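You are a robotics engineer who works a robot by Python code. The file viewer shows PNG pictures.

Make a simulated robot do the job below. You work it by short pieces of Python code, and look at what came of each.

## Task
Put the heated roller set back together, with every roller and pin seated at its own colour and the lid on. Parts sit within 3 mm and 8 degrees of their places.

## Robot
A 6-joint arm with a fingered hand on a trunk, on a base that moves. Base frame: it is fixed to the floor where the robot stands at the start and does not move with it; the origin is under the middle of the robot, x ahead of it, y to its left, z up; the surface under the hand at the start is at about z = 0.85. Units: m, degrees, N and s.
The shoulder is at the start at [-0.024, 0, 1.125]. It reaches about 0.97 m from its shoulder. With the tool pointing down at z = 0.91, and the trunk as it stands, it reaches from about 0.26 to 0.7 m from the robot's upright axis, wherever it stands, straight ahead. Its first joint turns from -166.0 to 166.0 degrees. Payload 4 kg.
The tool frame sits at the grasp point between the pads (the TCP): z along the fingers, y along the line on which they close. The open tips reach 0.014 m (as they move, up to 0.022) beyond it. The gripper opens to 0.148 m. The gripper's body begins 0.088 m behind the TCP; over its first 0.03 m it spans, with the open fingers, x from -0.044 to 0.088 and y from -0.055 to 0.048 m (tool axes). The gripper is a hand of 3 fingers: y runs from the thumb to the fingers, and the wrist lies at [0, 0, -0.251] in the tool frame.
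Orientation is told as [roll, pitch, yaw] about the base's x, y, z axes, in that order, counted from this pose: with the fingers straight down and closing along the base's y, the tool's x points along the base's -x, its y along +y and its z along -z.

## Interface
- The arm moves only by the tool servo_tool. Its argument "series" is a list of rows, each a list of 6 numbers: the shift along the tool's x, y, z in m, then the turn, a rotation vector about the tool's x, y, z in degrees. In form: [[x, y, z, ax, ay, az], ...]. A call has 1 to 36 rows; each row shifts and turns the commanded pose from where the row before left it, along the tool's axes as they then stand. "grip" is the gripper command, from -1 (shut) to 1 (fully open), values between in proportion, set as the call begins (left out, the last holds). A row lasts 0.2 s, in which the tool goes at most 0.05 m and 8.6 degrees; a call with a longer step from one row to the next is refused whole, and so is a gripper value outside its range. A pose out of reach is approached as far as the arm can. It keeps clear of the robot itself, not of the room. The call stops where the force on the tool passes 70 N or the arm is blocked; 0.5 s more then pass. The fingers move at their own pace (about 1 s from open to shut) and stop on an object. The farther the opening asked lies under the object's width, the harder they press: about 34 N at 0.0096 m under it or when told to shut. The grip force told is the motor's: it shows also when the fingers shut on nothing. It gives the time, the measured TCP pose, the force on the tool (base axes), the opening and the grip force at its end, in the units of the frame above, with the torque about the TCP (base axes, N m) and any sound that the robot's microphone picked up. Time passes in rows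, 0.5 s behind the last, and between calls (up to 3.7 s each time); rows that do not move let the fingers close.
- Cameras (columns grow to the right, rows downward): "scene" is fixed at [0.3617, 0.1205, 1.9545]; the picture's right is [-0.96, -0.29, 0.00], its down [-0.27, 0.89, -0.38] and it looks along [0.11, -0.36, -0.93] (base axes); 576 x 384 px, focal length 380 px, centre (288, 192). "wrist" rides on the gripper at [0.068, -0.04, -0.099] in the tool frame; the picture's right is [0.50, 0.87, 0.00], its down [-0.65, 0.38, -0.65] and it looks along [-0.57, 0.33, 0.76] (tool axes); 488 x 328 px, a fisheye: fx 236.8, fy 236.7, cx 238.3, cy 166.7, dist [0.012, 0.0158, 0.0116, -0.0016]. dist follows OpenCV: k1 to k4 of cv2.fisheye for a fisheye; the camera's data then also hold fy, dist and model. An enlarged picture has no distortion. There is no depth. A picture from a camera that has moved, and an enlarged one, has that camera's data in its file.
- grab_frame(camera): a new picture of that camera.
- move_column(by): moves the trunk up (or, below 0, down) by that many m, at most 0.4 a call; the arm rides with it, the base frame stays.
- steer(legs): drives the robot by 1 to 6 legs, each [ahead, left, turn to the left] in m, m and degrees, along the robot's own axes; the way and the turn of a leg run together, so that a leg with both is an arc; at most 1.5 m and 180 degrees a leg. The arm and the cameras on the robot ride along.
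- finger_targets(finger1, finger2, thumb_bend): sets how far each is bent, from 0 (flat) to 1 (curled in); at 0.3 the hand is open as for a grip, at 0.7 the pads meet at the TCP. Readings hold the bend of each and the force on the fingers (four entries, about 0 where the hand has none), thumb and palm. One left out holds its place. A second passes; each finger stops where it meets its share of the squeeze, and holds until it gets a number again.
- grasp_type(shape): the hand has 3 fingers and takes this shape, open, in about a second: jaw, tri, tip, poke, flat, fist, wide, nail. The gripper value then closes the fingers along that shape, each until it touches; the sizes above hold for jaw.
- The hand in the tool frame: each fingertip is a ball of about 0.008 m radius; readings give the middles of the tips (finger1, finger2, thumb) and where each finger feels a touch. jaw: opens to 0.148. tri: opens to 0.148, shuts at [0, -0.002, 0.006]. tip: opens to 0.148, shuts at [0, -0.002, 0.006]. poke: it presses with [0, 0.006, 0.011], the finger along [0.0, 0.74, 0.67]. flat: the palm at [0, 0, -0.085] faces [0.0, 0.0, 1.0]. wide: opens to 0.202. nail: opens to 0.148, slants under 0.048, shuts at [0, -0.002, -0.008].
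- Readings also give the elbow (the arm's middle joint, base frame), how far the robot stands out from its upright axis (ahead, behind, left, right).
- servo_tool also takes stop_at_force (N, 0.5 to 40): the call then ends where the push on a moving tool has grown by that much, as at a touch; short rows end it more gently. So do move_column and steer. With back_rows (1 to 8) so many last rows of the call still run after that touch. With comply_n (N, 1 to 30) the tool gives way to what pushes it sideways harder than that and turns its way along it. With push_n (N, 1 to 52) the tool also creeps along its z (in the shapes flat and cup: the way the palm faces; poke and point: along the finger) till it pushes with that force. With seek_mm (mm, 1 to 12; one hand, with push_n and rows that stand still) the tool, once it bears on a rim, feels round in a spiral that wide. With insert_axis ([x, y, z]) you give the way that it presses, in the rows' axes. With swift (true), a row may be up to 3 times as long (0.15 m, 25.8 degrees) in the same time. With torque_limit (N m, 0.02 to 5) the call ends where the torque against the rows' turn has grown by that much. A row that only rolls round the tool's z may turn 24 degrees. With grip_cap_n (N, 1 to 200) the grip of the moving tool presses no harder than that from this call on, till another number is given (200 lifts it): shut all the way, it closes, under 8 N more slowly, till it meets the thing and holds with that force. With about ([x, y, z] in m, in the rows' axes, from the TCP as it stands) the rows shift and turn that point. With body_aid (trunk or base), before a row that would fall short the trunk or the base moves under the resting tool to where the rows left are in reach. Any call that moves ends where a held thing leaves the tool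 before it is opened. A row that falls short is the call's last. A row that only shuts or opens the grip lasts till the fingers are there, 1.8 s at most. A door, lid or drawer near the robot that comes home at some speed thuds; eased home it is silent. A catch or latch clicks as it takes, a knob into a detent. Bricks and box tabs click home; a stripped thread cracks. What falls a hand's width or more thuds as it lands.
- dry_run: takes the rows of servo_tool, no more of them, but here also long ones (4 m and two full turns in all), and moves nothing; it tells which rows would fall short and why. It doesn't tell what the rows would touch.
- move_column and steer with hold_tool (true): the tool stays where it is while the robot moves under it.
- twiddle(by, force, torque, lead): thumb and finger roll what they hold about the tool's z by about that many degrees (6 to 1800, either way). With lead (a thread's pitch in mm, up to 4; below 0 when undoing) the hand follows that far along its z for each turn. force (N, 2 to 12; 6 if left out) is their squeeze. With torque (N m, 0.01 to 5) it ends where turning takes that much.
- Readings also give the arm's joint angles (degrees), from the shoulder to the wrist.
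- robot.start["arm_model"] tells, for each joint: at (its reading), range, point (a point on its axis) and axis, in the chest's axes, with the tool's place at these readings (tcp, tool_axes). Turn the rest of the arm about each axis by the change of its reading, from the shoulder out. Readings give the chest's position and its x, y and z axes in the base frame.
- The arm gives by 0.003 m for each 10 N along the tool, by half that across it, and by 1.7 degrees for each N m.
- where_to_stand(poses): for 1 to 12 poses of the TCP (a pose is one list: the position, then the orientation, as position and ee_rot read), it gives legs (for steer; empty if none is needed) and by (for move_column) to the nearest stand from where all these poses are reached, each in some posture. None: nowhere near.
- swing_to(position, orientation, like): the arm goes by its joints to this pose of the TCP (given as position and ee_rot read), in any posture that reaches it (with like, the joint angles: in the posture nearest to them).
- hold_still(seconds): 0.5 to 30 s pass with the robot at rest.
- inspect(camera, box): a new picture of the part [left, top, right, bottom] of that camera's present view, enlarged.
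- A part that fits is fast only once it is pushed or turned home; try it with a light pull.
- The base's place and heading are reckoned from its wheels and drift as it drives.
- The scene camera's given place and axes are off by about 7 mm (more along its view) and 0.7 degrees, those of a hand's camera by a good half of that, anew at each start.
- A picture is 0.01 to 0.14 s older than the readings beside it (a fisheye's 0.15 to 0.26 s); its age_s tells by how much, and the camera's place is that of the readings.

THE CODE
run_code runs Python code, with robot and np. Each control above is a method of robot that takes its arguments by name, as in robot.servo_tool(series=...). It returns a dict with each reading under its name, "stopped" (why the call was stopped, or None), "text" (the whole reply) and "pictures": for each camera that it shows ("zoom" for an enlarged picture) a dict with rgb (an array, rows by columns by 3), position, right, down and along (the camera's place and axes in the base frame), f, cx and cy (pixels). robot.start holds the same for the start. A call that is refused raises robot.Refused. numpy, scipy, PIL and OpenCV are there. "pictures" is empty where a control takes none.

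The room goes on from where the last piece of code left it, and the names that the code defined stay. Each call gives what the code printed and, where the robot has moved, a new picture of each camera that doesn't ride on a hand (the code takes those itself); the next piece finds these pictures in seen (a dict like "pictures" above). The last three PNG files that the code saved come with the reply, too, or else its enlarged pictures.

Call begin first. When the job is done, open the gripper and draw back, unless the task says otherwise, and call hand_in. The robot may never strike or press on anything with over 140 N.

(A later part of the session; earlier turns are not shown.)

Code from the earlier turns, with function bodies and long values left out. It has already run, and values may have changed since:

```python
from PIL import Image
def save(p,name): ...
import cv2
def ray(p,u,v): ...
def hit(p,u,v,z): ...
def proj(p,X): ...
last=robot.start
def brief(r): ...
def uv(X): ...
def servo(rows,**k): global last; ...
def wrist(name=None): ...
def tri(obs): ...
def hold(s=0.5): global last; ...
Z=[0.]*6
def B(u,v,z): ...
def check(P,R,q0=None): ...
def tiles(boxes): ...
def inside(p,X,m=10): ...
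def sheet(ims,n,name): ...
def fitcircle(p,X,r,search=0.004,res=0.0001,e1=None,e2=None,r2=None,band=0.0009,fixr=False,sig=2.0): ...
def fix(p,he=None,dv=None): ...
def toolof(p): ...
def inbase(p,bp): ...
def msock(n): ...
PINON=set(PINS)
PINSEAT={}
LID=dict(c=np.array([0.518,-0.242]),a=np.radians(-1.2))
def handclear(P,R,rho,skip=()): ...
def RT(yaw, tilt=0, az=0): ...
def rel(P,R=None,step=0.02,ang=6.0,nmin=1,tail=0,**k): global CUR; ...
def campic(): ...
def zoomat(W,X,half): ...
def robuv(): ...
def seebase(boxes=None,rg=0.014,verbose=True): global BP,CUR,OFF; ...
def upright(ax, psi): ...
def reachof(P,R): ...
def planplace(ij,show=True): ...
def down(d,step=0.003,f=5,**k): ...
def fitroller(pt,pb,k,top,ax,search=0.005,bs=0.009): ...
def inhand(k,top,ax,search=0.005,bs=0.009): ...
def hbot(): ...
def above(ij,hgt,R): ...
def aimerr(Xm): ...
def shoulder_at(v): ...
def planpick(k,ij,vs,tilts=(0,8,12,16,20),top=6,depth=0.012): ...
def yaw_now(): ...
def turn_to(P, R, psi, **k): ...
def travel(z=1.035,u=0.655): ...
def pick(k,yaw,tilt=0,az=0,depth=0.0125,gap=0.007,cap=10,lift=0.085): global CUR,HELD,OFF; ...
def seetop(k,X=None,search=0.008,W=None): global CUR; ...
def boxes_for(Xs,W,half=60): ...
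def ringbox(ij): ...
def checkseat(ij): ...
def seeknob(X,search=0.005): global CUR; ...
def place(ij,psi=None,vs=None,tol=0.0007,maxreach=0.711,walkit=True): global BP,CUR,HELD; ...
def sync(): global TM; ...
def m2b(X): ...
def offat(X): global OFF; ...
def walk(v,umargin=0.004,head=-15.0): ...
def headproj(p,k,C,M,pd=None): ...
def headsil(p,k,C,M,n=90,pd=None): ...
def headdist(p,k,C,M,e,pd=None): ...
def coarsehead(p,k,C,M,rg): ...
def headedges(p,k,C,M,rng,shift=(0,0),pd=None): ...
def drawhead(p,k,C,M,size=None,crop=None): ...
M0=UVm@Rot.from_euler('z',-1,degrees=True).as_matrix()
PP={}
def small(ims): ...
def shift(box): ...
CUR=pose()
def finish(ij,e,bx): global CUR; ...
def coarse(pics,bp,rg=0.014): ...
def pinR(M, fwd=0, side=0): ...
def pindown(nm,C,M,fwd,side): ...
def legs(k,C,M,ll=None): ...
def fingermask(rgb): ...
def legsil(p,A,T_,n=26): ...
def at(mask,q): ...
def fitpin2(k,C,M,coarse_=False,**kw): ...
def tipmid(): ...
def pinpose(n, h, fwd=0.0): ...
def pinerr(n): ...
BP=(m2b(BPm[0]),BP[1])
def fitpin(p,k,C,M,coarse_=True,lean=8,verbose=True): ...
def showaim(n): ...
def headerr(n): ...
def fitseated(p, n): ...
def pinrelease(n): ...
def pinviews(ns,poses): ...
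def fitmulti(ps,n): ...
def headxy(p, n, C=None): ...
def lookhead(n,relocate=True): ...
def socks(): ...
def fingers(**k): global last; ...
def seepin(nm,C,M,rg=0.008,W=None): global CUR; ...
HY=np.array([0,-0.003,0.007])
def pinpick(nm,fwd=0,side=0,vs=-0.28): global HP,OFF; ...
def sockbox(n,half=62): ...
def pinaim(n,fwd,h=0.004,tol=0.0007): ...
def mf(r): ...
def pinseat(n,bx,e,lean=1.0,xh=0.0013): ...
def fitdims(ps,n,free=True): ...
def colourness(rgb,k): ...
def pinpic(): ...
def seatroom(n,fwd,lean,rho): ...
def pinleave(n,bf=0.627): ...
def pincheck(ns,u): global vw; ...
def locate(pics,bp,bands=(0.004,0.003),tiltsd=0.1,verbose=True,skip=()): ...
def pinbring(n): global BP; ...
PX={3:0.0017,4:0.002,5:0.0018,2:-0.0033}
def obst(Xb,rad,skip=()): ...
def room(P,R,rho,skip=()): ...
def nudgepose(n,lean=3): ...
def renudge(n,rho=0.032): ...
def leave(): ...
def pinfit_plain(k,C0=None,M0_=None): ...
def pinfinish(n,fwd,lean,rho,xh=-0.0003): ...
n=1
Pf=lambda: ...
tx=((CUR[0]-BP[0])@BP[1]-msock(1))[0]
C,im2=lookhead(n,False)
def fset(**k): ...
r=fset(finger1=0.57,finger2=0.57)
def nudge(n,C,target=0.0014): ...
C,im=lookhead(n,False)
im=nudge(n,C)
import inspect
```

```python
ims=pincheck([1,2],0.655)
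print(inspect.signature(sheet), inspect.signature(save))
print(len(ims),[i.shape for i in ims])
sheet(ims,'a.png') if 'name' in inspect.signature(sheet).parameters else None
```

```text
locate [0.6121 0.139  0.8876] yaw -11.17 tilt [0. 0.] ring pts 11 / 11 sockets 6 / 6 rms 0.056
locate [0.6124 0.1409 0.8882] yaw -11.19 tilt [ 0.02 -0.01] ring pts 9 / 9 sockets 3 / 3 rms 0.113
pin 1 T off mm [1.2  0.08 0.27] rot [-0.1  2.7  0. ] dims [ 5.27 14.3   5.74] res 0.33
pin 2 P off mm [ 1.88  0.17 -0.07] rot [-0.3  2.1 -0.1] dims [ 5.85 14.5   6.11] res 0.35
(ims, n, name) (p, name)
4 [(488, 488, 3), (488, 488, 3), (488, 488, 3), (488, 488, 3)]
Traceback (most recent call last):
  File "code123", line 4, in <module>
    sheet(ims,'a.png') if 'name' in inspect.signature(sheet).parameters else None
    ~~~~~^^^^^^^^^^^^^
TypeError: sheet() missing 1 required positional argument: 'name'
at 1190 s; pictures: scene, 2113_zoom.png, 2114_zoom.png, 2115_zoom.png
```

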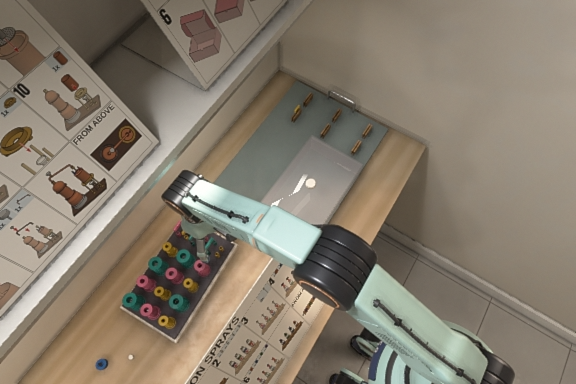

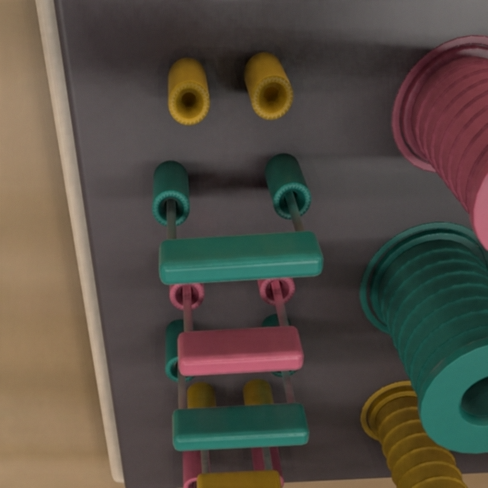

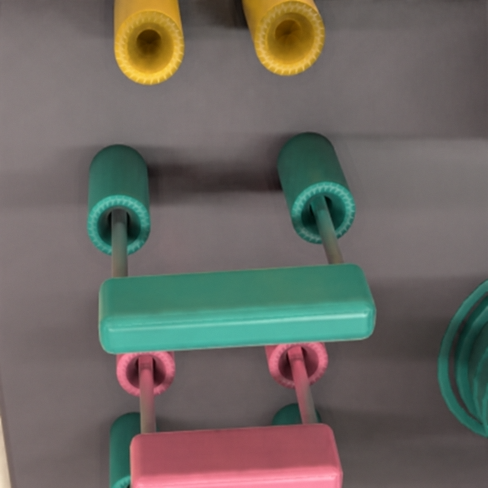

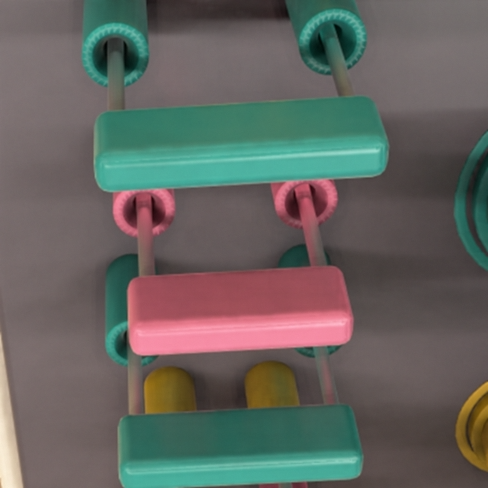

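```python
nm='y2'
print(PP[nm][0],uv(PP[nm][0]),PINON,PINSEAT)
for fwd in (0,4,6):
  for side in (0,-5,5):
    C=PP[nm][0].copy(); C[2]=0.9133; Rg=pinR(M0,fwd,side); Pg=C-Rg@HY
    print(fwd,side,handclear(Pg,Rg,0.024,skip=(nm,)))
```

```text
[ 0.5415 -0.6124  0.9123] [ 0.6784 -0.4561  0.9123] {'y2'} {5: 'p1', 4: 'y1', 3: 't1', 2: 'p2', 1: 't2'}
0 0 (0.014200933277981212, 'holdery2')
0 -5 (0.0126494754479219, 'holdery2')
0 5 (0.012445567549260817, 'holdery2')
4 0 (0.015189677994912868, 'holdery2')
4 -5 (0.013615313668134904, 'holdery2')
4 5 (0.013422899873908182, 'holdery2')
6 0 (0.014602094669608772, 'holdery2')
6 -5 (0.014090198892056151, 'holdery2')
6 5 (0.01390398788257049, 'holdery2')
at 1190 s; pictures: none, as the robot has not moved
```

```python
ims=pinpick('y2',4,0,vs=-0.29)
sheet([cv2.resize(i,(600,600)) for i in ims],2,'a.png')
```

```text
steer [[0.0036, -0.3533, 0.0]] None [-0.0755, -0.2782, -15.4] dt 4.0 [0.5481, -0.4426, 1.0352] [0.1, 0.0, -44.5]
robot (array([-0.0029, -0.2882]), -15.4) off [-0.0085  0.012   0.    ]
room (0.015250906465416018, 'holdery2') reach 0.6927533189024065
seepin y2 off [ 1.2  1.8 -1.3] z 0.912 rpy [ 0.  -1.5 -0.2] score 0.97 inl 100
seepin y2 off [-0.8  0.4 -1.2] z 0.9108 rpy [ 0.  -1.9 -0.4] score 0.96 inl 100
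seepin y2 off [-1.  -2.5  1.1] z 0.9119 rpy [ 0.  -1.7 -0.2] score 0.89 inl 78
grasp error [-1.2  1.3 -0.8]
seepin y2 off [-0.9  1.3 -0.3] z 0.9116 rpy [ 0.1 -2.4 -0.6] score 0.91 inl 95
grasp error [ 0.6  0.4 -1. ]
seepin y2 off [ 0.9  0.2 -1.1] z 0.9104 rpy [-0.  -2.5 -0.3] score 0.9 inl 94
grasp error [-0.2 -1.3  0.7]
0.0064 [5.4, 5.0, 0.0, 0.0, 8.2, 0.0] [[0.0073, 0.0048, 0.0052], [-0.0071, 0.0047, 0.005], [0.0001, -0.0133, 0.0064]] [-0.39, 0.25, -0.12]
pin C [-1.4 -4.2  5.2] rot [-1.1 -1.5  0.5] tips [[7.3, -3.2, 53.3], [-12.7, -3.4, 52.8]] inl [58, 61, 49, 7, 9, 3]
at 1214 s; pictures: scene, a.png
```

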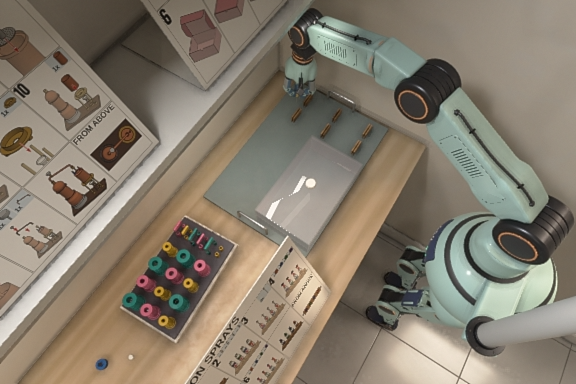

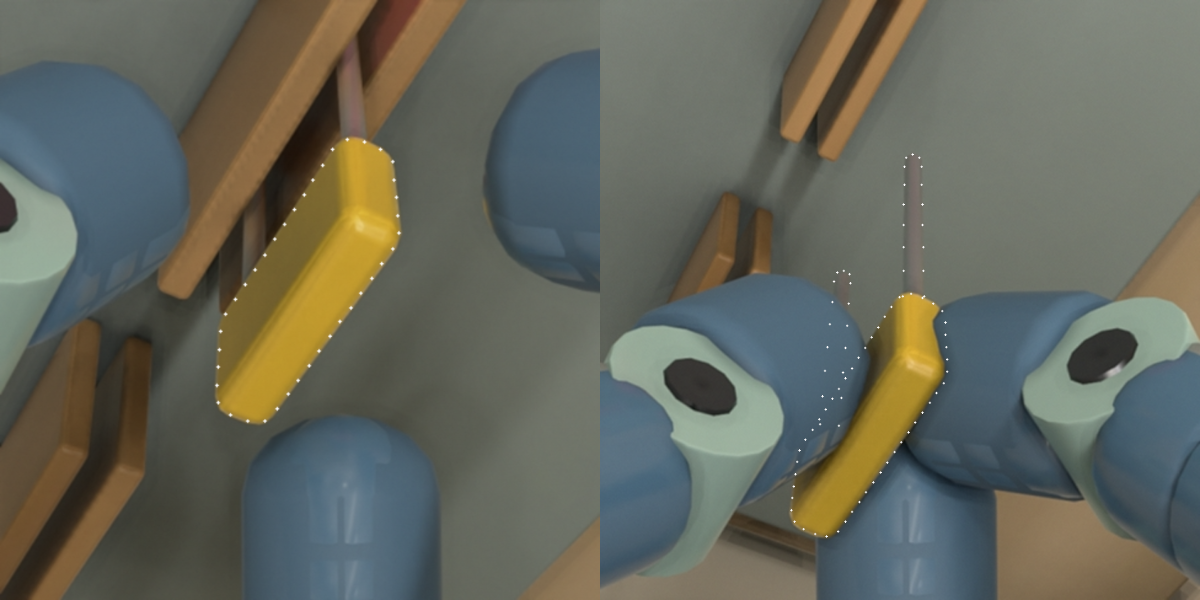

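```python
im=pinbring(0); Image.fromarray(im).save('a.png')
for fwd in (2,3.5,4.5,6,8):
    print(fwd,seatroom(0,fwd,0,0.018))
```

```text
steer [[-0.0063, 0.3603, 0.0]] None [0.0135, 0.075, -15.3] dt 4.0 [0.6367, -0.084, 1.0329] [3.7, -0.2, -104.8]
robot (array([-0.0058,  0.076 ]), -15.3) off [-0.014  0.012  0.   ]
pin C [-2.  -4.   6.1] rot [-1.1 -1.1  0.8] tips [[7.1, -2.9, 54.2], [-12.9, -3.2, 53.8]] inl [38, 51, 47, 7, 11, 5]
pin C [-2.  -4.   6.1] rot [-1.1 -1.1  0.8] tips [[7.1, -2.9, 54.2], [-12.9, -3.2, 53.8]] inl [37, 51, 47, 7, 11, 5]
pin C [-2.  -4.   6.1] rot [-1.1 -1.1  0.8] tips [[7.1, -2.9, 54.2], [-12.9, -3.2, 53.8]] inl [37, 51, 47, 7, 11, 5]
pin C [-2.  -4.   6.2] rot [-1.2 -1.1  0.4] tips [[7.1, -2.9, 54.2], [-12.9, -3.0, 53.8]] inl [44, 54, 48, 7, 8, 5]
chosen [-2.0483 -3.9708  6.1832]
locate [0.6131 0.1454 0.8865] yaw -10.96 tilt [ 0.02 -0.01] ring pts 11 / 11 sockets 10 / 10 rms 0.047
2 ((-0.000491869577001704, ('pin', 1)), np.float64(0.6193), array([   0.7,    1.1, -100.6]))
3.5 ((-0.0001425538660486409, ('pin', 1)), np.float64(0.6126), array([   2.2,    1.1, -100.5]))
4.5 ((9.905136450737671e-05, ('pin', 1)), np.float64(0.6081), array([   3.2,    1. , -100.5]))
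6 ((0.00047329134662659443, ('pin', 1)), np.float64(0.6014), array([   4.7,    1. , -100.5]))
8 ((0.0008606902851200707, ('pin', 1)), np.float64(0.5924), array([   6.7,    1. , -100.5]))
at 1225 s; pictures: scene, a.png
```

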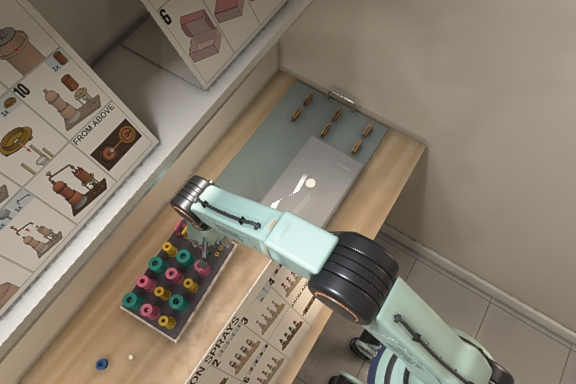

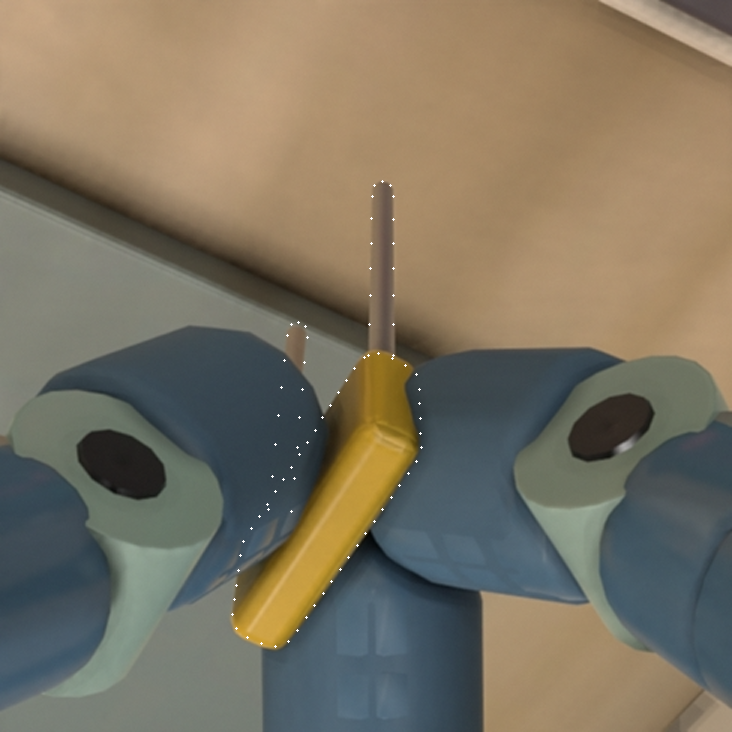

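```python
for rho in (0.008,0.012,0.015,0.018):
  for fwd in (4.5,6,8):
    print(rho,fwd,seatroom(0,fwd,0.5,rho))
print(PX)
```

```text
0.008 4.5 ((0.004939985513956047, ('pin', 1)), np.float64(0.6058), array([   3.7,    1. , -100.5]))
0.008 6 ((0.005250684538066217, ('pin', 1)), np.float64(0.5991), array([   5.2,    1. , -100.5]))
0.008 8 ((0.005675028641831786, ('pin', 1)), np.float64(0.5902), array([   7.2,    1. , -100.4]))
0.012 4.5 ((0.003033407062515205, ('pin', 1)), np.float64(0.6058), array([   3.7,    1. , -100.5]))
0.012 6 ((0.0033665055191210887, ('pin', 1)), np.float64(0.5991), array([   5.2,    1. , -100.5]))
0.012 8 ((0.0038240759879423023, ('pin', 1)), np.float64(0.5902), array([   7.2,    1. , -100.4]))
0.015 4.5 ((0.0016179066055063453, ('pin', 1)), np.float64(0.6058), array([   3.7,    1. , -100.5]))
0.015 6 ((0.0019716508372822784, ('pin', 1)), np.float64(0.5991), array([   5.2,    1. , -100.5]))
0.015 8 ((0.0024091219997310395, ('pin', 1)), np.float64(0.5902), array([   7.2,    1. , -100.4]))
0.018 4.5 ((0.00022228077627754576, ('pin', 1)), np.float64(0.6058), array([   3.7,    1. , -100.5]))
0.018 6 ((0.0006009569831546806, ('pin', 1)), np.float64(0.5991), array([   5.2,    1. , -100.5]))
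0.018 8 ((0.0009146343742178226, ('pin', 1)), np.float64(0.5902), array([   7.2,    1. , -100.4]))
{3: 0.0017, 4: 0.002, 5: 0.0018, 2: 0.0018, 1: np.float64(0.0013692818468611992)}
at 1225 s; pictures: none, as the robot has not moved
```

```python
C,ims=pinfinish(0,6,0.5,0.0175)
sheet([cv2.resize(i,(500,500)) for i in ims],3,'a.png')
```

```text
reach 0.5969 tool lean [   4.7    1.  -100.5]
locate [0.6123 0.1456 0.8885] yaw -11.0 tilt [-0.01  0.  ] ring pts 0 / 0 sockets 5 / 5 rms 0.018
tips [ 1.6 -1.1  6.4] lean fwd/side, yaw [ 5.9  0.1 -0.1]
tips [ 0.3 -0.1  3.4] lean fwd/side, yaw [ 5.9  0.2 -0.1]
mean force: [-0.05, -0.35, -0.06]
tips [ 1.2  0.5 -7.7]
mean force: [-0.67, -0.17, -0.04] [-0.5, 44.8, 0.0, 80.6, 2.2, 45.7, -5.5]
locate [0.6128 0.1453 0.8871] yaw -11.12 tilt [ 0. -0.] ring pts 0 / 0 sockets 2 / 2 rms 0.011
head [-1.   0.3 29.5]
mean force: [-0.55, -0.04, 0.26]
locate [0.6126 0.1461 0.8873] yaw -10.7 tilt [ 0.01 -0.  ] ring pts 0 / 0 sockets 2 / 2 rms 0.02
head [ 0.1 -0.2 25. ]
[[0.0143, 0.0086, 0.0063], [-0.0157, 0.0084, 0.005], [-0.0003, -0.0174, 0.0058]] [0.0, 0.1, 0.0, 0.0, 0.0, 0.0] [0.65, 0.65, 0.65]
head 0 xy mm [-2.17 -0.08] yaw 0.4 inl 84 / 112
head in tool [-1.9 -6.1  4. ]
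at 1240 s; pictures: scene, a.png
```

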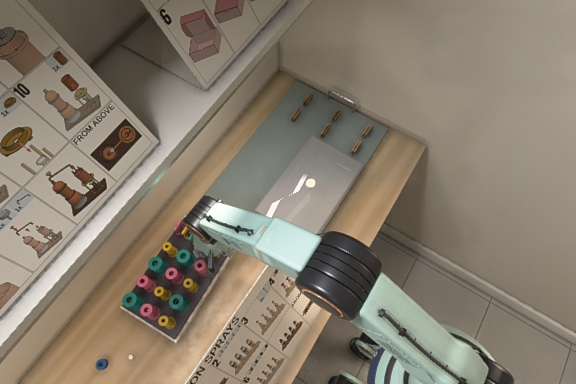

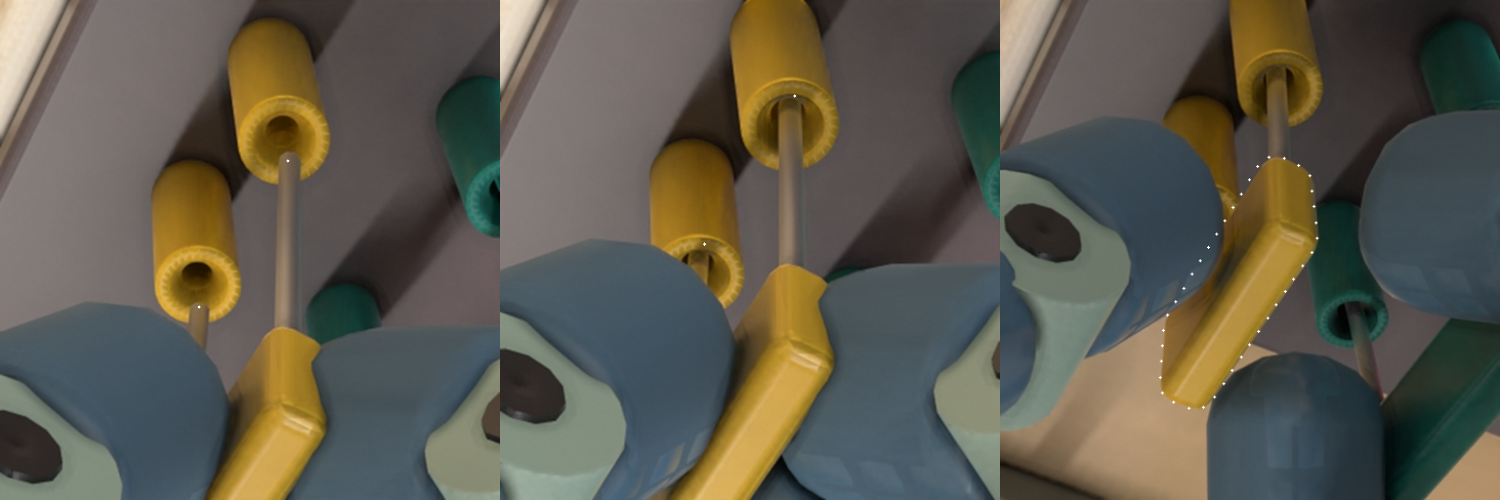

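```python
im=renudge(0,0.033); Image.fromarray(im).save('a.png'); print(PX)
```

```text
room (0.003322347776348416, ('pin', 1))
locate [0.6113 0.1453 0.887 ] yaw -10.66 tilt [ 0.01 -0.  ] ring pts 0 / 0 sockets 2 / 2 rms 0.02
Traceback (most recent call last):
  File "code129", line 1, in <module>
    im=renudge(0,0.033); Image.fromarray(im).save('a.png'); print(PX)
  File "code114", line 19, in renudge
    r=rel(P,step=0.004,stop_at_force=3); hold(); seebase(sockbox(n),rg=0.003,verbose=False)
                                                 ~~~~~~~^^^^^^^^^^^^^^^^^^^^^^^^^^^^^^^^^^^
  File "code42", line 23, in seebase
    BP=locate(ps,bp,bands=(0.004,0.003),verbose=verbose); CUR=toolof(W)
  File "code112", line 19, in locate
    if len(obs)<35 and len(so_)<2: raise RuntimeError('too few base points')
                                   ^^^^^^^^^^^^^^^^^^^^^^^^^^^^^^^^^^^^^^^^^
RuntimeError: too few base points
at 1247 s; pictures: scene, 2206_zoom.png, 2212_zoom.png
```

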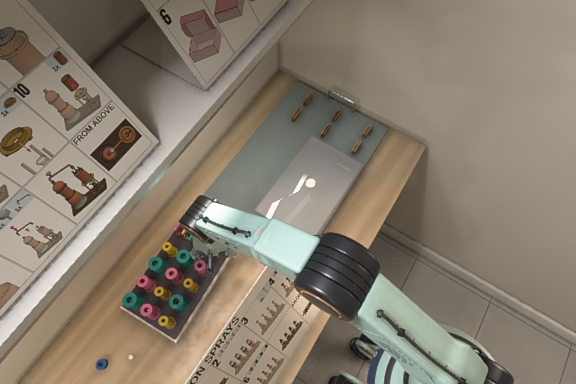

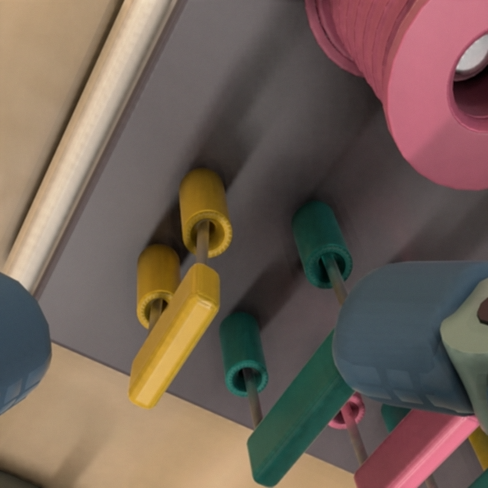

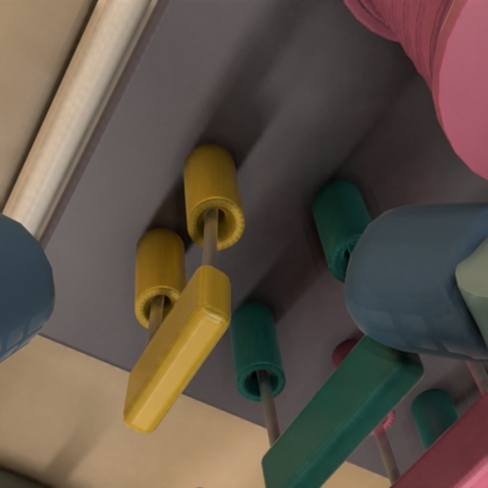

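```python
print(brief(last) if callable(brief) else '')
W=wrist('a.png')
```

```text
{'stopped': None, 'position': [0.6062, -0.0742, 0.9445], 'ee_rot': [3.1, -0.2, -100.7], 'wrist_force': [0.2, -0.3, 1.3], 'finger_gap': 0.0504, 'grip_force': 0.1, 'joint angles': [-0.9, 45.7, 0.0, 78.8, -0.1, 48.3, -3.6]}
at 1247 s; pictures: a.png
```

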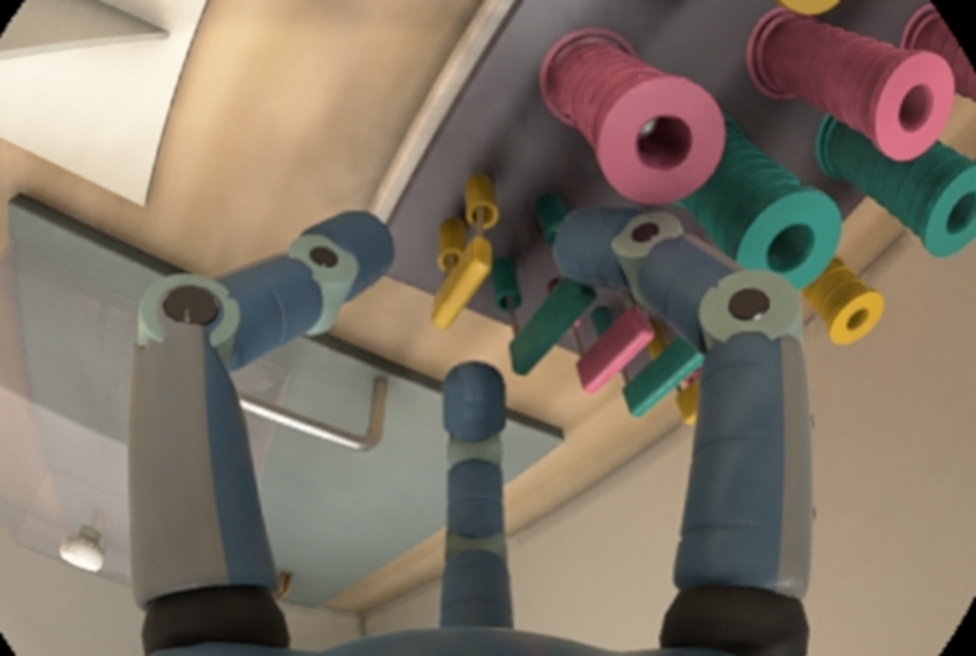

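```python
src=inspect.getsource(locate).replace("f['inl']>0.58","f['inl']>INL[0]")
INL=[0.58]
import linecache
def define(src,tag=[0]):
    tag[0]+=1; fn=f'<def{tag[0]}>'; linecache.cache[fn]=(len(src),None,src.splitlines(True),fn); exec(compile(src,fn,'exec'),globals())
define(src)
W=campic(); p=fix(tiles(sockbox(0))[0]); O,M=BP
for n,Xm in socks():
    X=O+M@Xm
    if not inside(p,X,0.0052*p['f']/np.linalg.norm(X-p['position'])): continue
    f=fitcircle(p,X,0.005,search=0.0025,res=0.00007,band=0.0005,sig=2.5,e1=M[:,0],e2=M[:,1])
    if f: print(n,Xm,((f['C']-X)@M*1000).round(2),round(f['inl'],2),round(f['r']*1000,2))
```

```text
0 [-0.012  -0.053   0.0217] [ 0.83  0.47 -0.  ] 0.74 4.97
1 [ 0.014  -0.047   0.0217] [0.63 0.5  0.  ] 0.37 5.05
2 [ 0.04   -0.05    0.0217] [ 2.45 -1.54  0.  ] 0.37 4.93
at 1247 s; pictures: 2217_zoom.png
```

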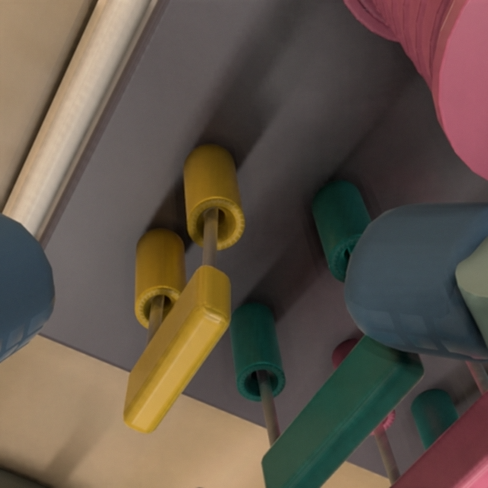

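```python
BP=(O+M@np.array([0.0008,0.0005,0]),M); CUR=toolof(W)
C,im=lookhead(0,False); print('head in tool',((BP[0]+BP[1]@C-CUR[0])@CUR[1]*1000).round(1),'room',room(CUR[0],CUR[1],0.033,(('s',0),)))
im2=nudge(0,C,target=0.0012)
sheet([cv2.resize(i,(600,600)) for i in (im,im2)],2,'a.png'); print(PX)
```

```text
head 0 xy mm [-3.61  0.29] yaw 0.2 inl 83 / 127
head in tool [ 0.8 -4.9  7.7] room (0.004054896693002423, ('pin', 1))
head 0 xy mm [-2.95  0.17] yaw 0.0 inl 77 / 102
0.661 [-0.0003, -0.0147, 0.0062]
head 0 xy mm [0.75 0.03] yaw 0.1 inl 77 / 111
0.682 [-0.0002, -0.0118, 0.0058] [0.0, 0.0, 0.0, 0.0, 0.0, 0.0]
head 0 xy mm [0.84 0.01] yaw 0.3 inl 78 / 140
{3: 0.0017, 4: 0.002, 5: 0.0018, 2: 0.0018, 1: np.float64(0.0013692818468611992), 0: np.float64(0.0008394086880915419)}
at 1255 s; pictures: scene, a.png
```

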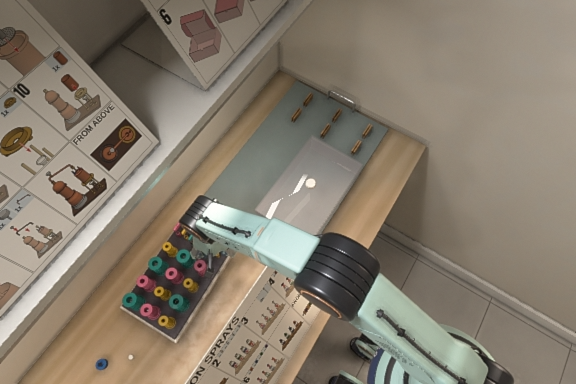

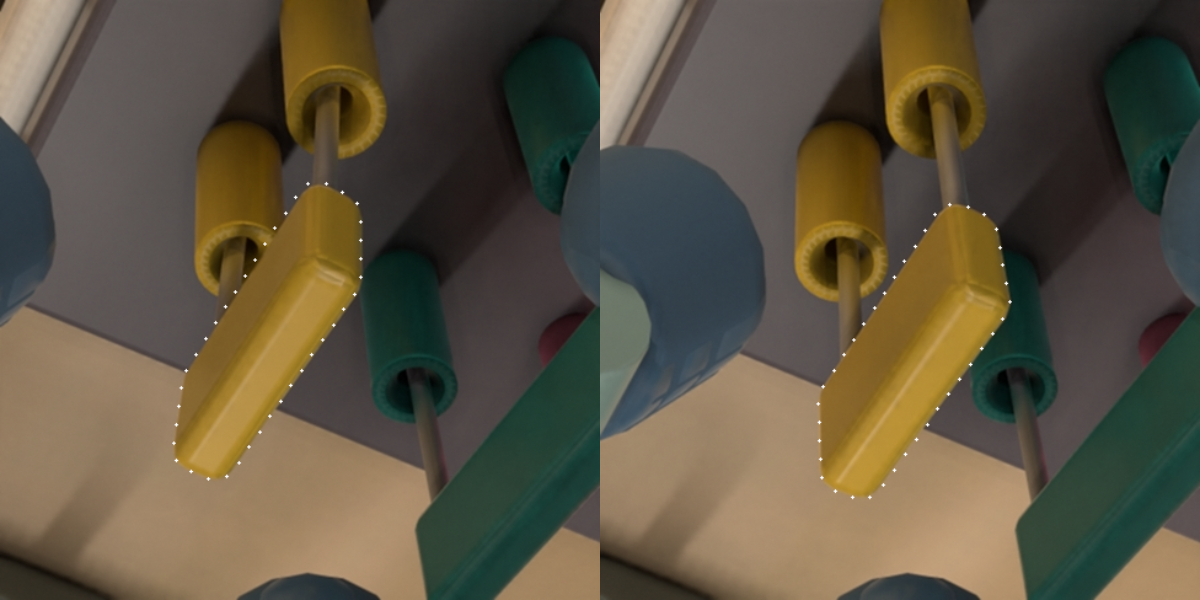

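```python
leave()
ims=pincheck([0,1,2],0.645)
sheet(ims,3,'a.png')
```

```text
locate [0.6134 0.1446 0.8875] yaw -10.93 tilt [-0.04  0.  ] ring pts 9 / 9 sockets 5 / 5 rms 0.09
locate [0.6137 0.1466 0.8882] yaw -11.05 tilt [0.   0.02] ring pts 8 / 8 sockets 2 / 2 rms 0.031
pin 0 Y off mm [0.99 0.06 0.2 ] rot [0.  1.6 0. ] dims [ 5.69 14.48  5.81] res 0.26
pin 1 T off mm [ 1.42  0.1  -0.13] rot [-0.   0.6 -0. ] dims [ 5.39 14.55  5.83] res 0.43
pin 2 P off mm [ 1.87  0.12 -0.09] rot [ 0.1  2.2 -0.1] dims [ 5.9  14.39  6.1 ] res 0.3
at 1264 s; pictures: scene, a.png
```

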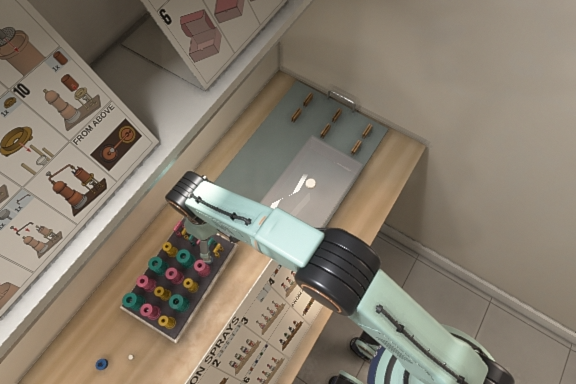

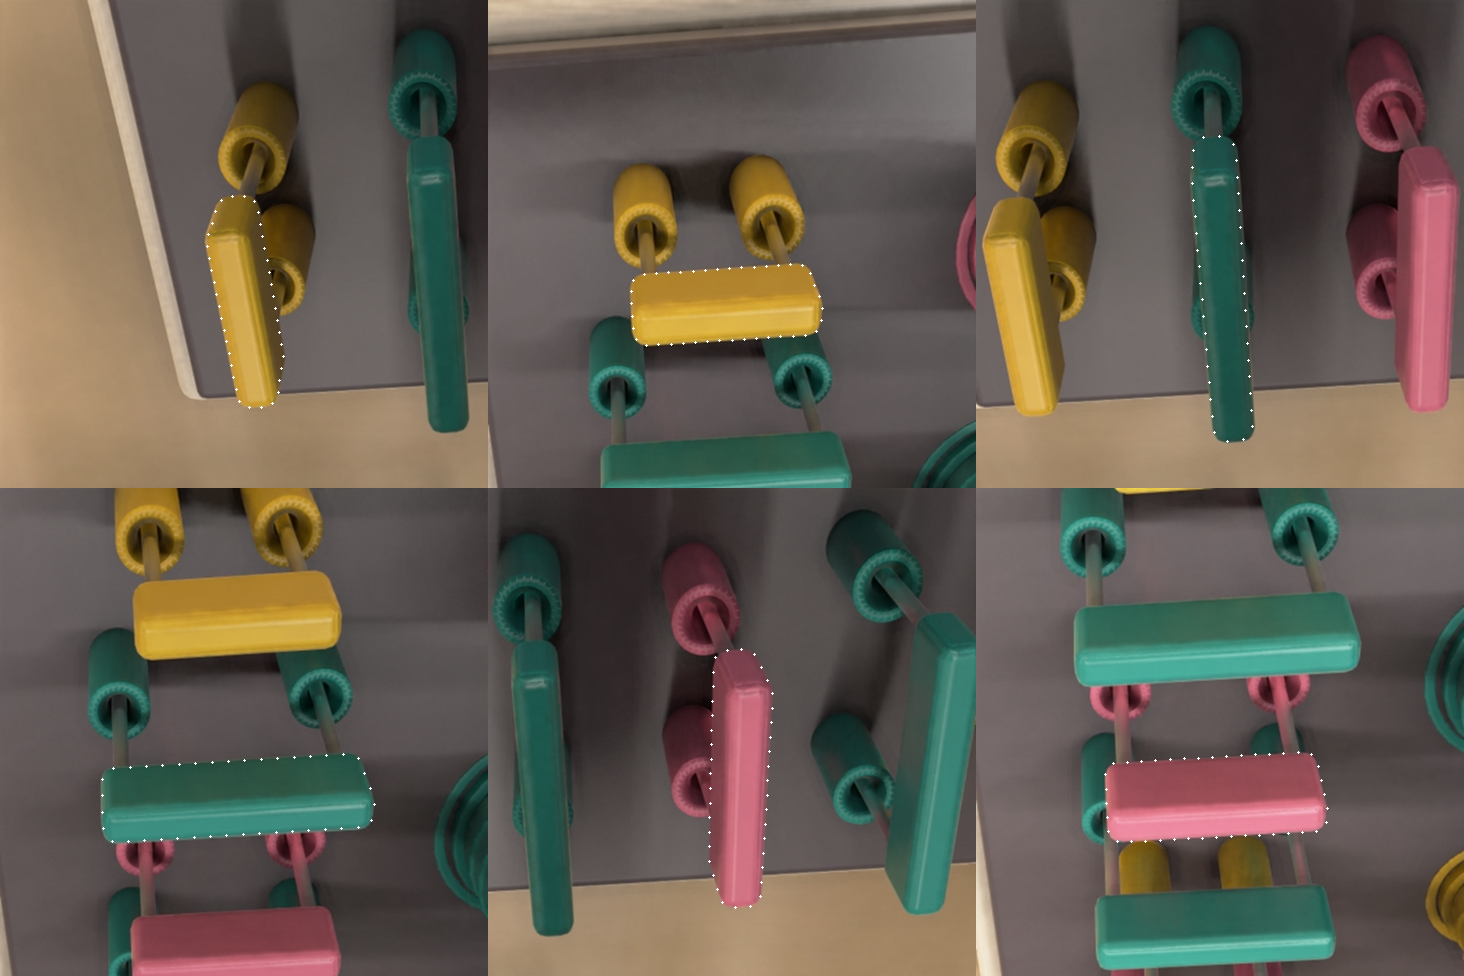

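```python
ims=pincheck([3,4,5],0.705)
sheet(ims,3,'a.png')
```

```text
locate [0.6126 0.1444 0.8882] yaw -11.05 tilt [-0.03  0.01] ring pts 0 / 0 sockets 5 / 5 rms 0.062
locate [0.6135 0.1445 0.8872] yaw -11.06 tilt [ 0.04 -0.02] ring pts 21 / 21 sockets 3 / 3 rms 0.025
pin 3 T off mm [1.8  0.12 0.23] rot [0.1 1.5 0.1] dims [ 5.64 13.98  5.92] res 0.32
pin 4 Y off mm [1.97 0.12 0.19] rot [-0.1  1.4  0. ] dims [ 5.65 14.14  5.89] res 0.25
pin 5 P off mm [1.66 0.13 0.23] rot [-0.   2.1 -0.1] dims [ 6.01 13.78  6.09] res 0.29
at 1271 s; pictures: scene, a.png
```

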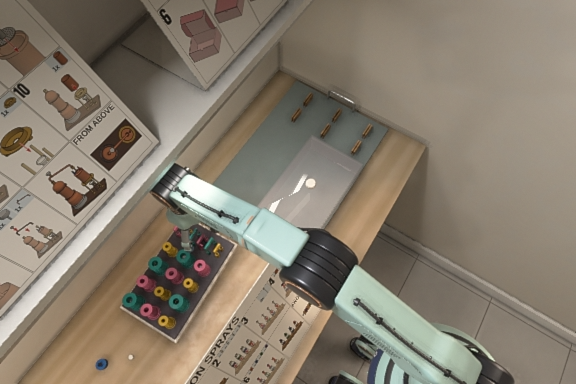

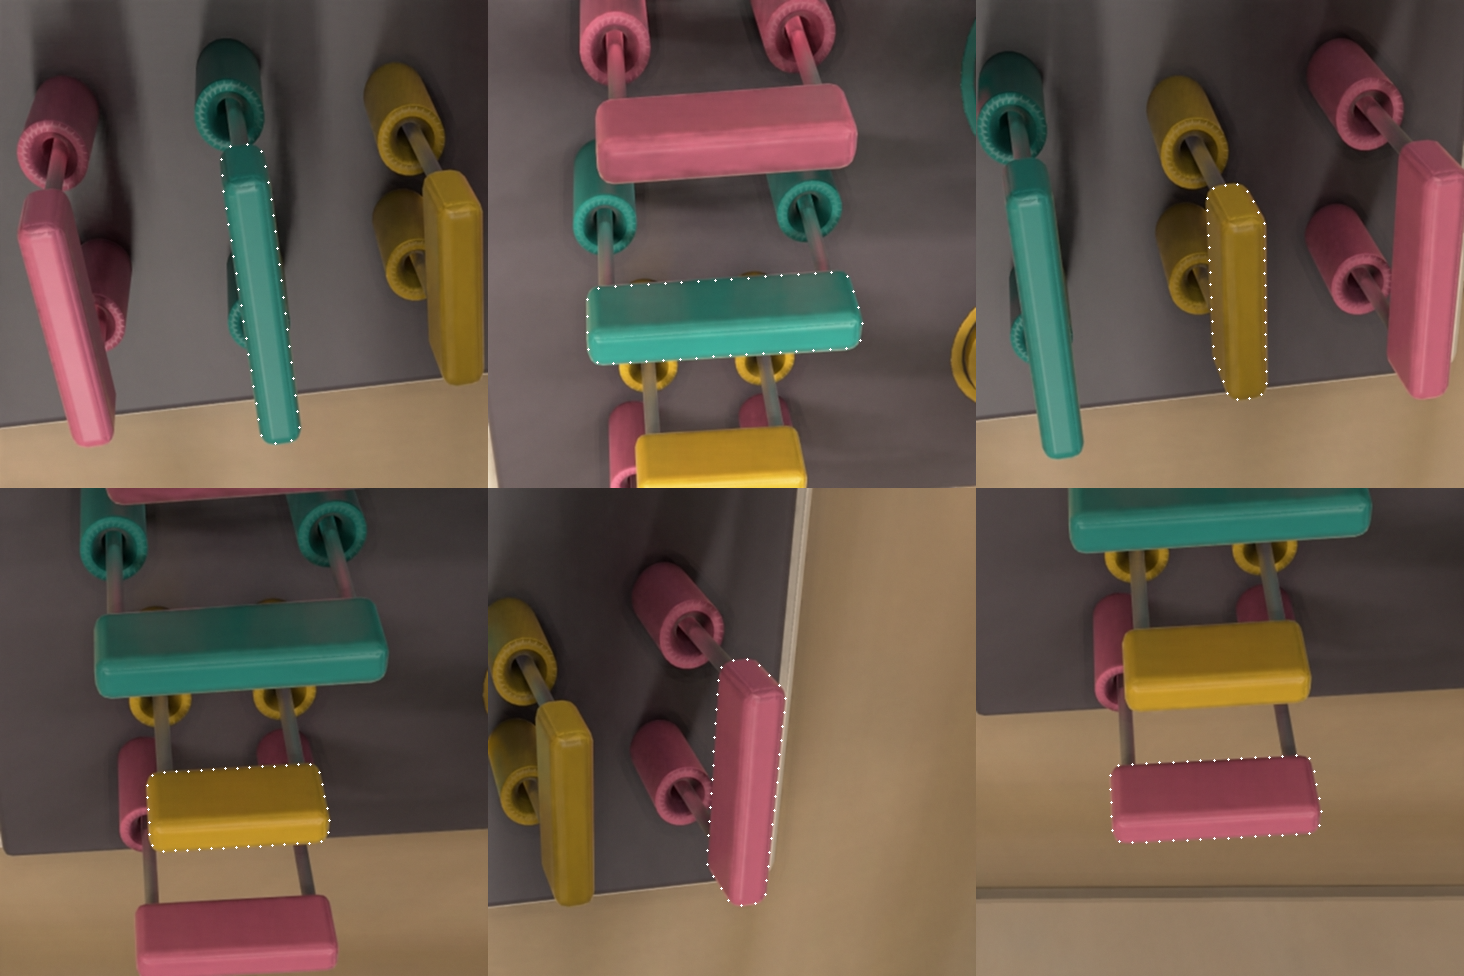

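```python
travel(1.01,0.65)
servo([Z],grip=1.0)
CV=[]
def baseview(u,v,z,yaw,tilt,pts,half=40,boxes=None):
    turn_to(m2b(B(u,v,z)),RT(yaw,tilt),yaw); hold(); W=campic()
    q=proj(W,BP[0]+BP[1]@np.array([0.02,-0.06,0.01])); x,y=int(np.clip(q[0],72,415)),int(np.clip(q[1],70,257))
    seebase(boxes or [[x-70,y-70,x+70,y+70]],rg=0.005)
    return W,[inbase(zoomat(W,BP[0]+BP[1]@np.array(X),half),BP) for X in pts]
W,ps=baseview(0.64,0.03,0.985,15,0,[(-0.035,-0.105,-0.01),(0.04,-0.105,-0.01)])
CV.append(ps); save(W['raw'],'b.png')
sheet([cv2.resize(p['rgb'],(750,750),interpolation=cv2.INTER_CUBIC) for p in ps],2,'a.png'); print(ps[0]['position'])
```

```text
locate [0.6132 0.1465 0.8867] yaw -11.07 tilt [ 0.01 -0.01] ring pts 0 / 0 sockets 2 / 2 rms 0.016
[-0.0495 -0.1556  0.1961]
at 1275 s; pictures: scene, b.png, a.png
```

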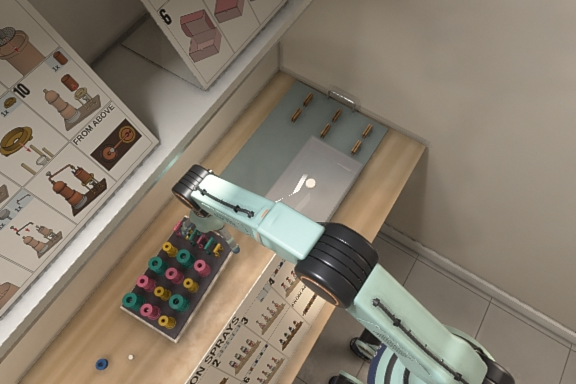

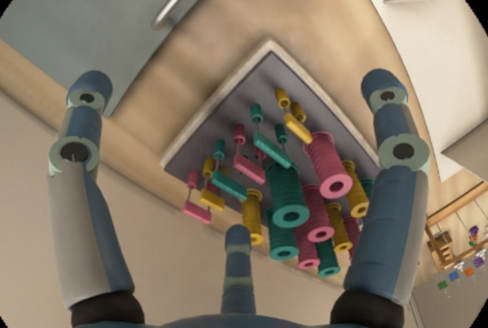

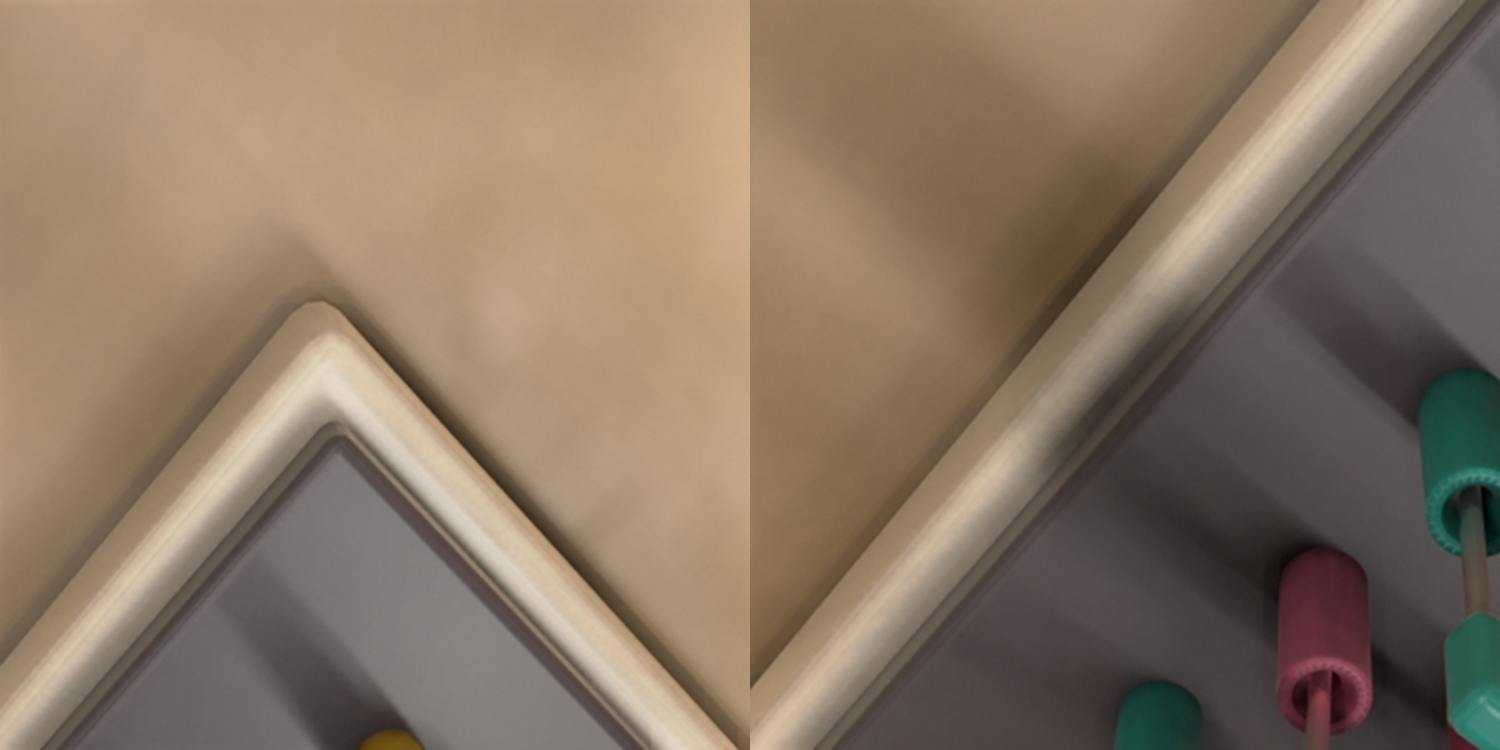

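```python
P=m2b(B(0.68,-0.085,0.975)); R=RT(45,0)
print(check(P,R))
W,ps=baseview(0.68,-0.085,0.975,45,0,[(-0.03,-0.105,-0.01),(0.055,-0.105,-0.01),(0.135,-0.105,-0.01)],half=30)
CV.append(ps); save(W['raw'],'b.png')
sheet([cv2.resize(p['rgb'],(600,600),interpolation=cv2.INTER_CUBIC) for p in ps],3,'a.png'); print(ps[0]['position'])
```

```text
(array([  11.556 ,   61.2232,    0.    ,   41.7158,    0.8391,   73.1069, -147.5201]), np.float64(0.0), {'shelf': 0.059, 'side': 0.404, 'back': 0.09, 'card': 0.098})
locate [0.6119 0.1455 0.887 ] yaw -11.1 tilt [ 0.02 -0.01] ring pts 0 / 0 sockets 2 / 2 rms 0.009
[ 0.02   -0.2945  0.1855]
at 1277 s; pictures: scene, b.png, a.png
```

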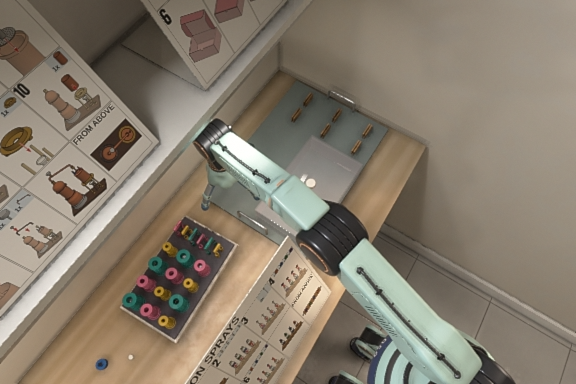

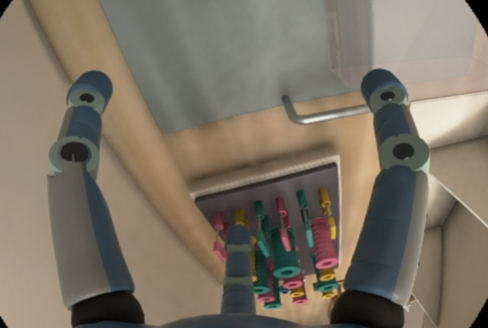

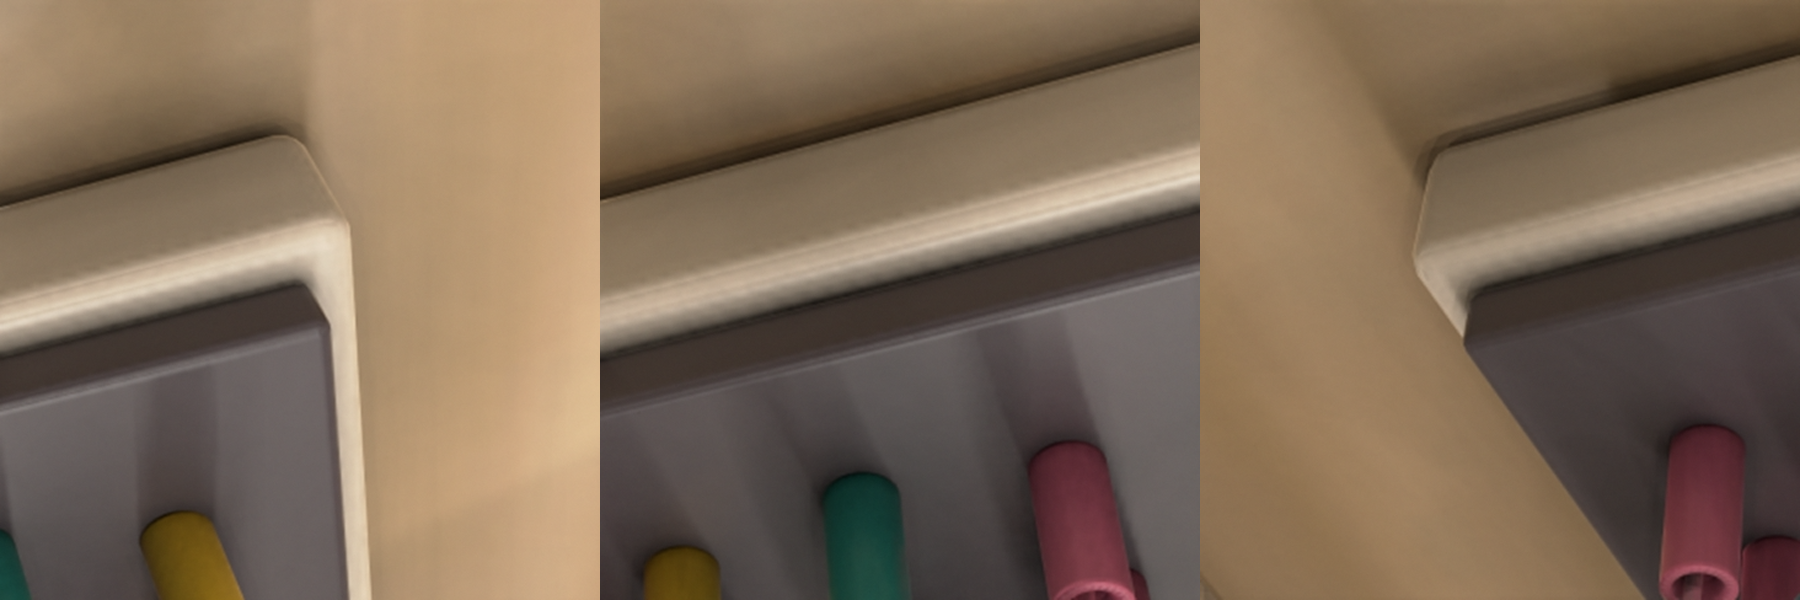

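```python
s=488/600
def px(x,y,s=488/600): return ((x+0.5)*s-0.5,(y+0.5)*s-0.5)
def hitax(p,q,ax,val):
    d=ray(p,*q); return p['position']+d*(val-p['position'][ax])/d[ax]
p0,p1,p2=CV[1]
print('deck top edge',hit(p1,*px(300,343),0)*1000, 'corner',hit(p0,*px(327,328),0)*1000,hit(p2,*px(267,348),0)*1000)
print('deck foot',hitax(p1,px(300,286),1,-0.1045)*1000)
for y in (228,200,122): print(y,hit(p1,*px(300,y),-0.008)*1000,hit(p1,*px(300,y),-0.0285)*1000)
a=CV[0][0]; s7=488/750
print(tri([(a,px(338,447,s7)),(p0,px(324,330))]))
print(tri([(a,px(338,422,s7)),(p0,px(302,284))]))
print(tri([(a,px(317,302,s7)),(p0,px(290,136))]))
print(tri([(a,px(327,340,s7)),(p0,px(338,222))]))
```

```text
deck top edge [  53.9602 -104.4636    0.    ] corner [ -33.3689 -105.2805    0.    ] [ 138.9776 -104.7435    0.    ]
deck foot [  53.0972 -104.5      -9.3279]
228 [  50.3925 -115.0413   -8.    ] [ 53.613  -96.0352 -28.5   ]
200 [  49.2363 -119.354    -8.    ] [  52.3343 -100.8046  -28.5   ]
122 [  46.1459 -130.8808   -8.    ] [  48.9165 -113.5523  -28.5   ]
(array([-0.0331, -0.1046, -0.0004]), [array([ 0.1, -0.4]), array([-0.4,  0.3])])
(array([-0.0338, -0.1038, -0.0103]), [array([-0.4,  1.2]), array([ 1.1, -0.8])])
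(array([-0.0396, -0.11  , -0.0321]), [array([-0.2,  0.8]), array([ 0.7, -0.5])])
(array([-0.0389, -0.1105, -0.0125]), [array([ 0.4, -1.5]), array([-1.2,  0.9])])
at 1277 s; pictures: none, as the robot has not moved
```

```python
def lidpt(x,y,z,c=None,a=None):
    c=LID['c'] if c is None else c; a=LID['a'] if a is None else a
    return m2b(B(c[0]+x*np.cos(a)-y*np.sin(a),c[1]+x*np.sin(a)+y*np.cos(a),z))
turn_to(m2b(B(0.62,-0.05,1.0)),RT(-60,0),-60); 
P=m2b(B(0.58,-0.08,0.995)); R=RT(-150,0); print(check(P,R))
turn_to(P,R,-150); hold(); W=campic(); save(W['raw'],'b.png')
LV=[]
ps=[zoomat(W,lidpt(0.092,0.15,z),30) for z in (0.8645,0.9445)]; LV.append(ps)
sheet([cv2.resize(p['rgb'],(750,750),interpolation=cv2.INTER_CUBIC) for p in ps],2,'a.png'); print(uv(ps[0]['position']))
```

```text
(array([13.3368, 40.8499,  0.    , 78.9557,  1.117 , 56.2664, 45.3251]), np.float64(0.0), {'shelf': 0.054, 'side': 0.445, 'back': 0.158, 'card': 0.079})
[0.6091 0.0012 1.0985]
at 1284 s; pictures: scene, b.png, a.png
```

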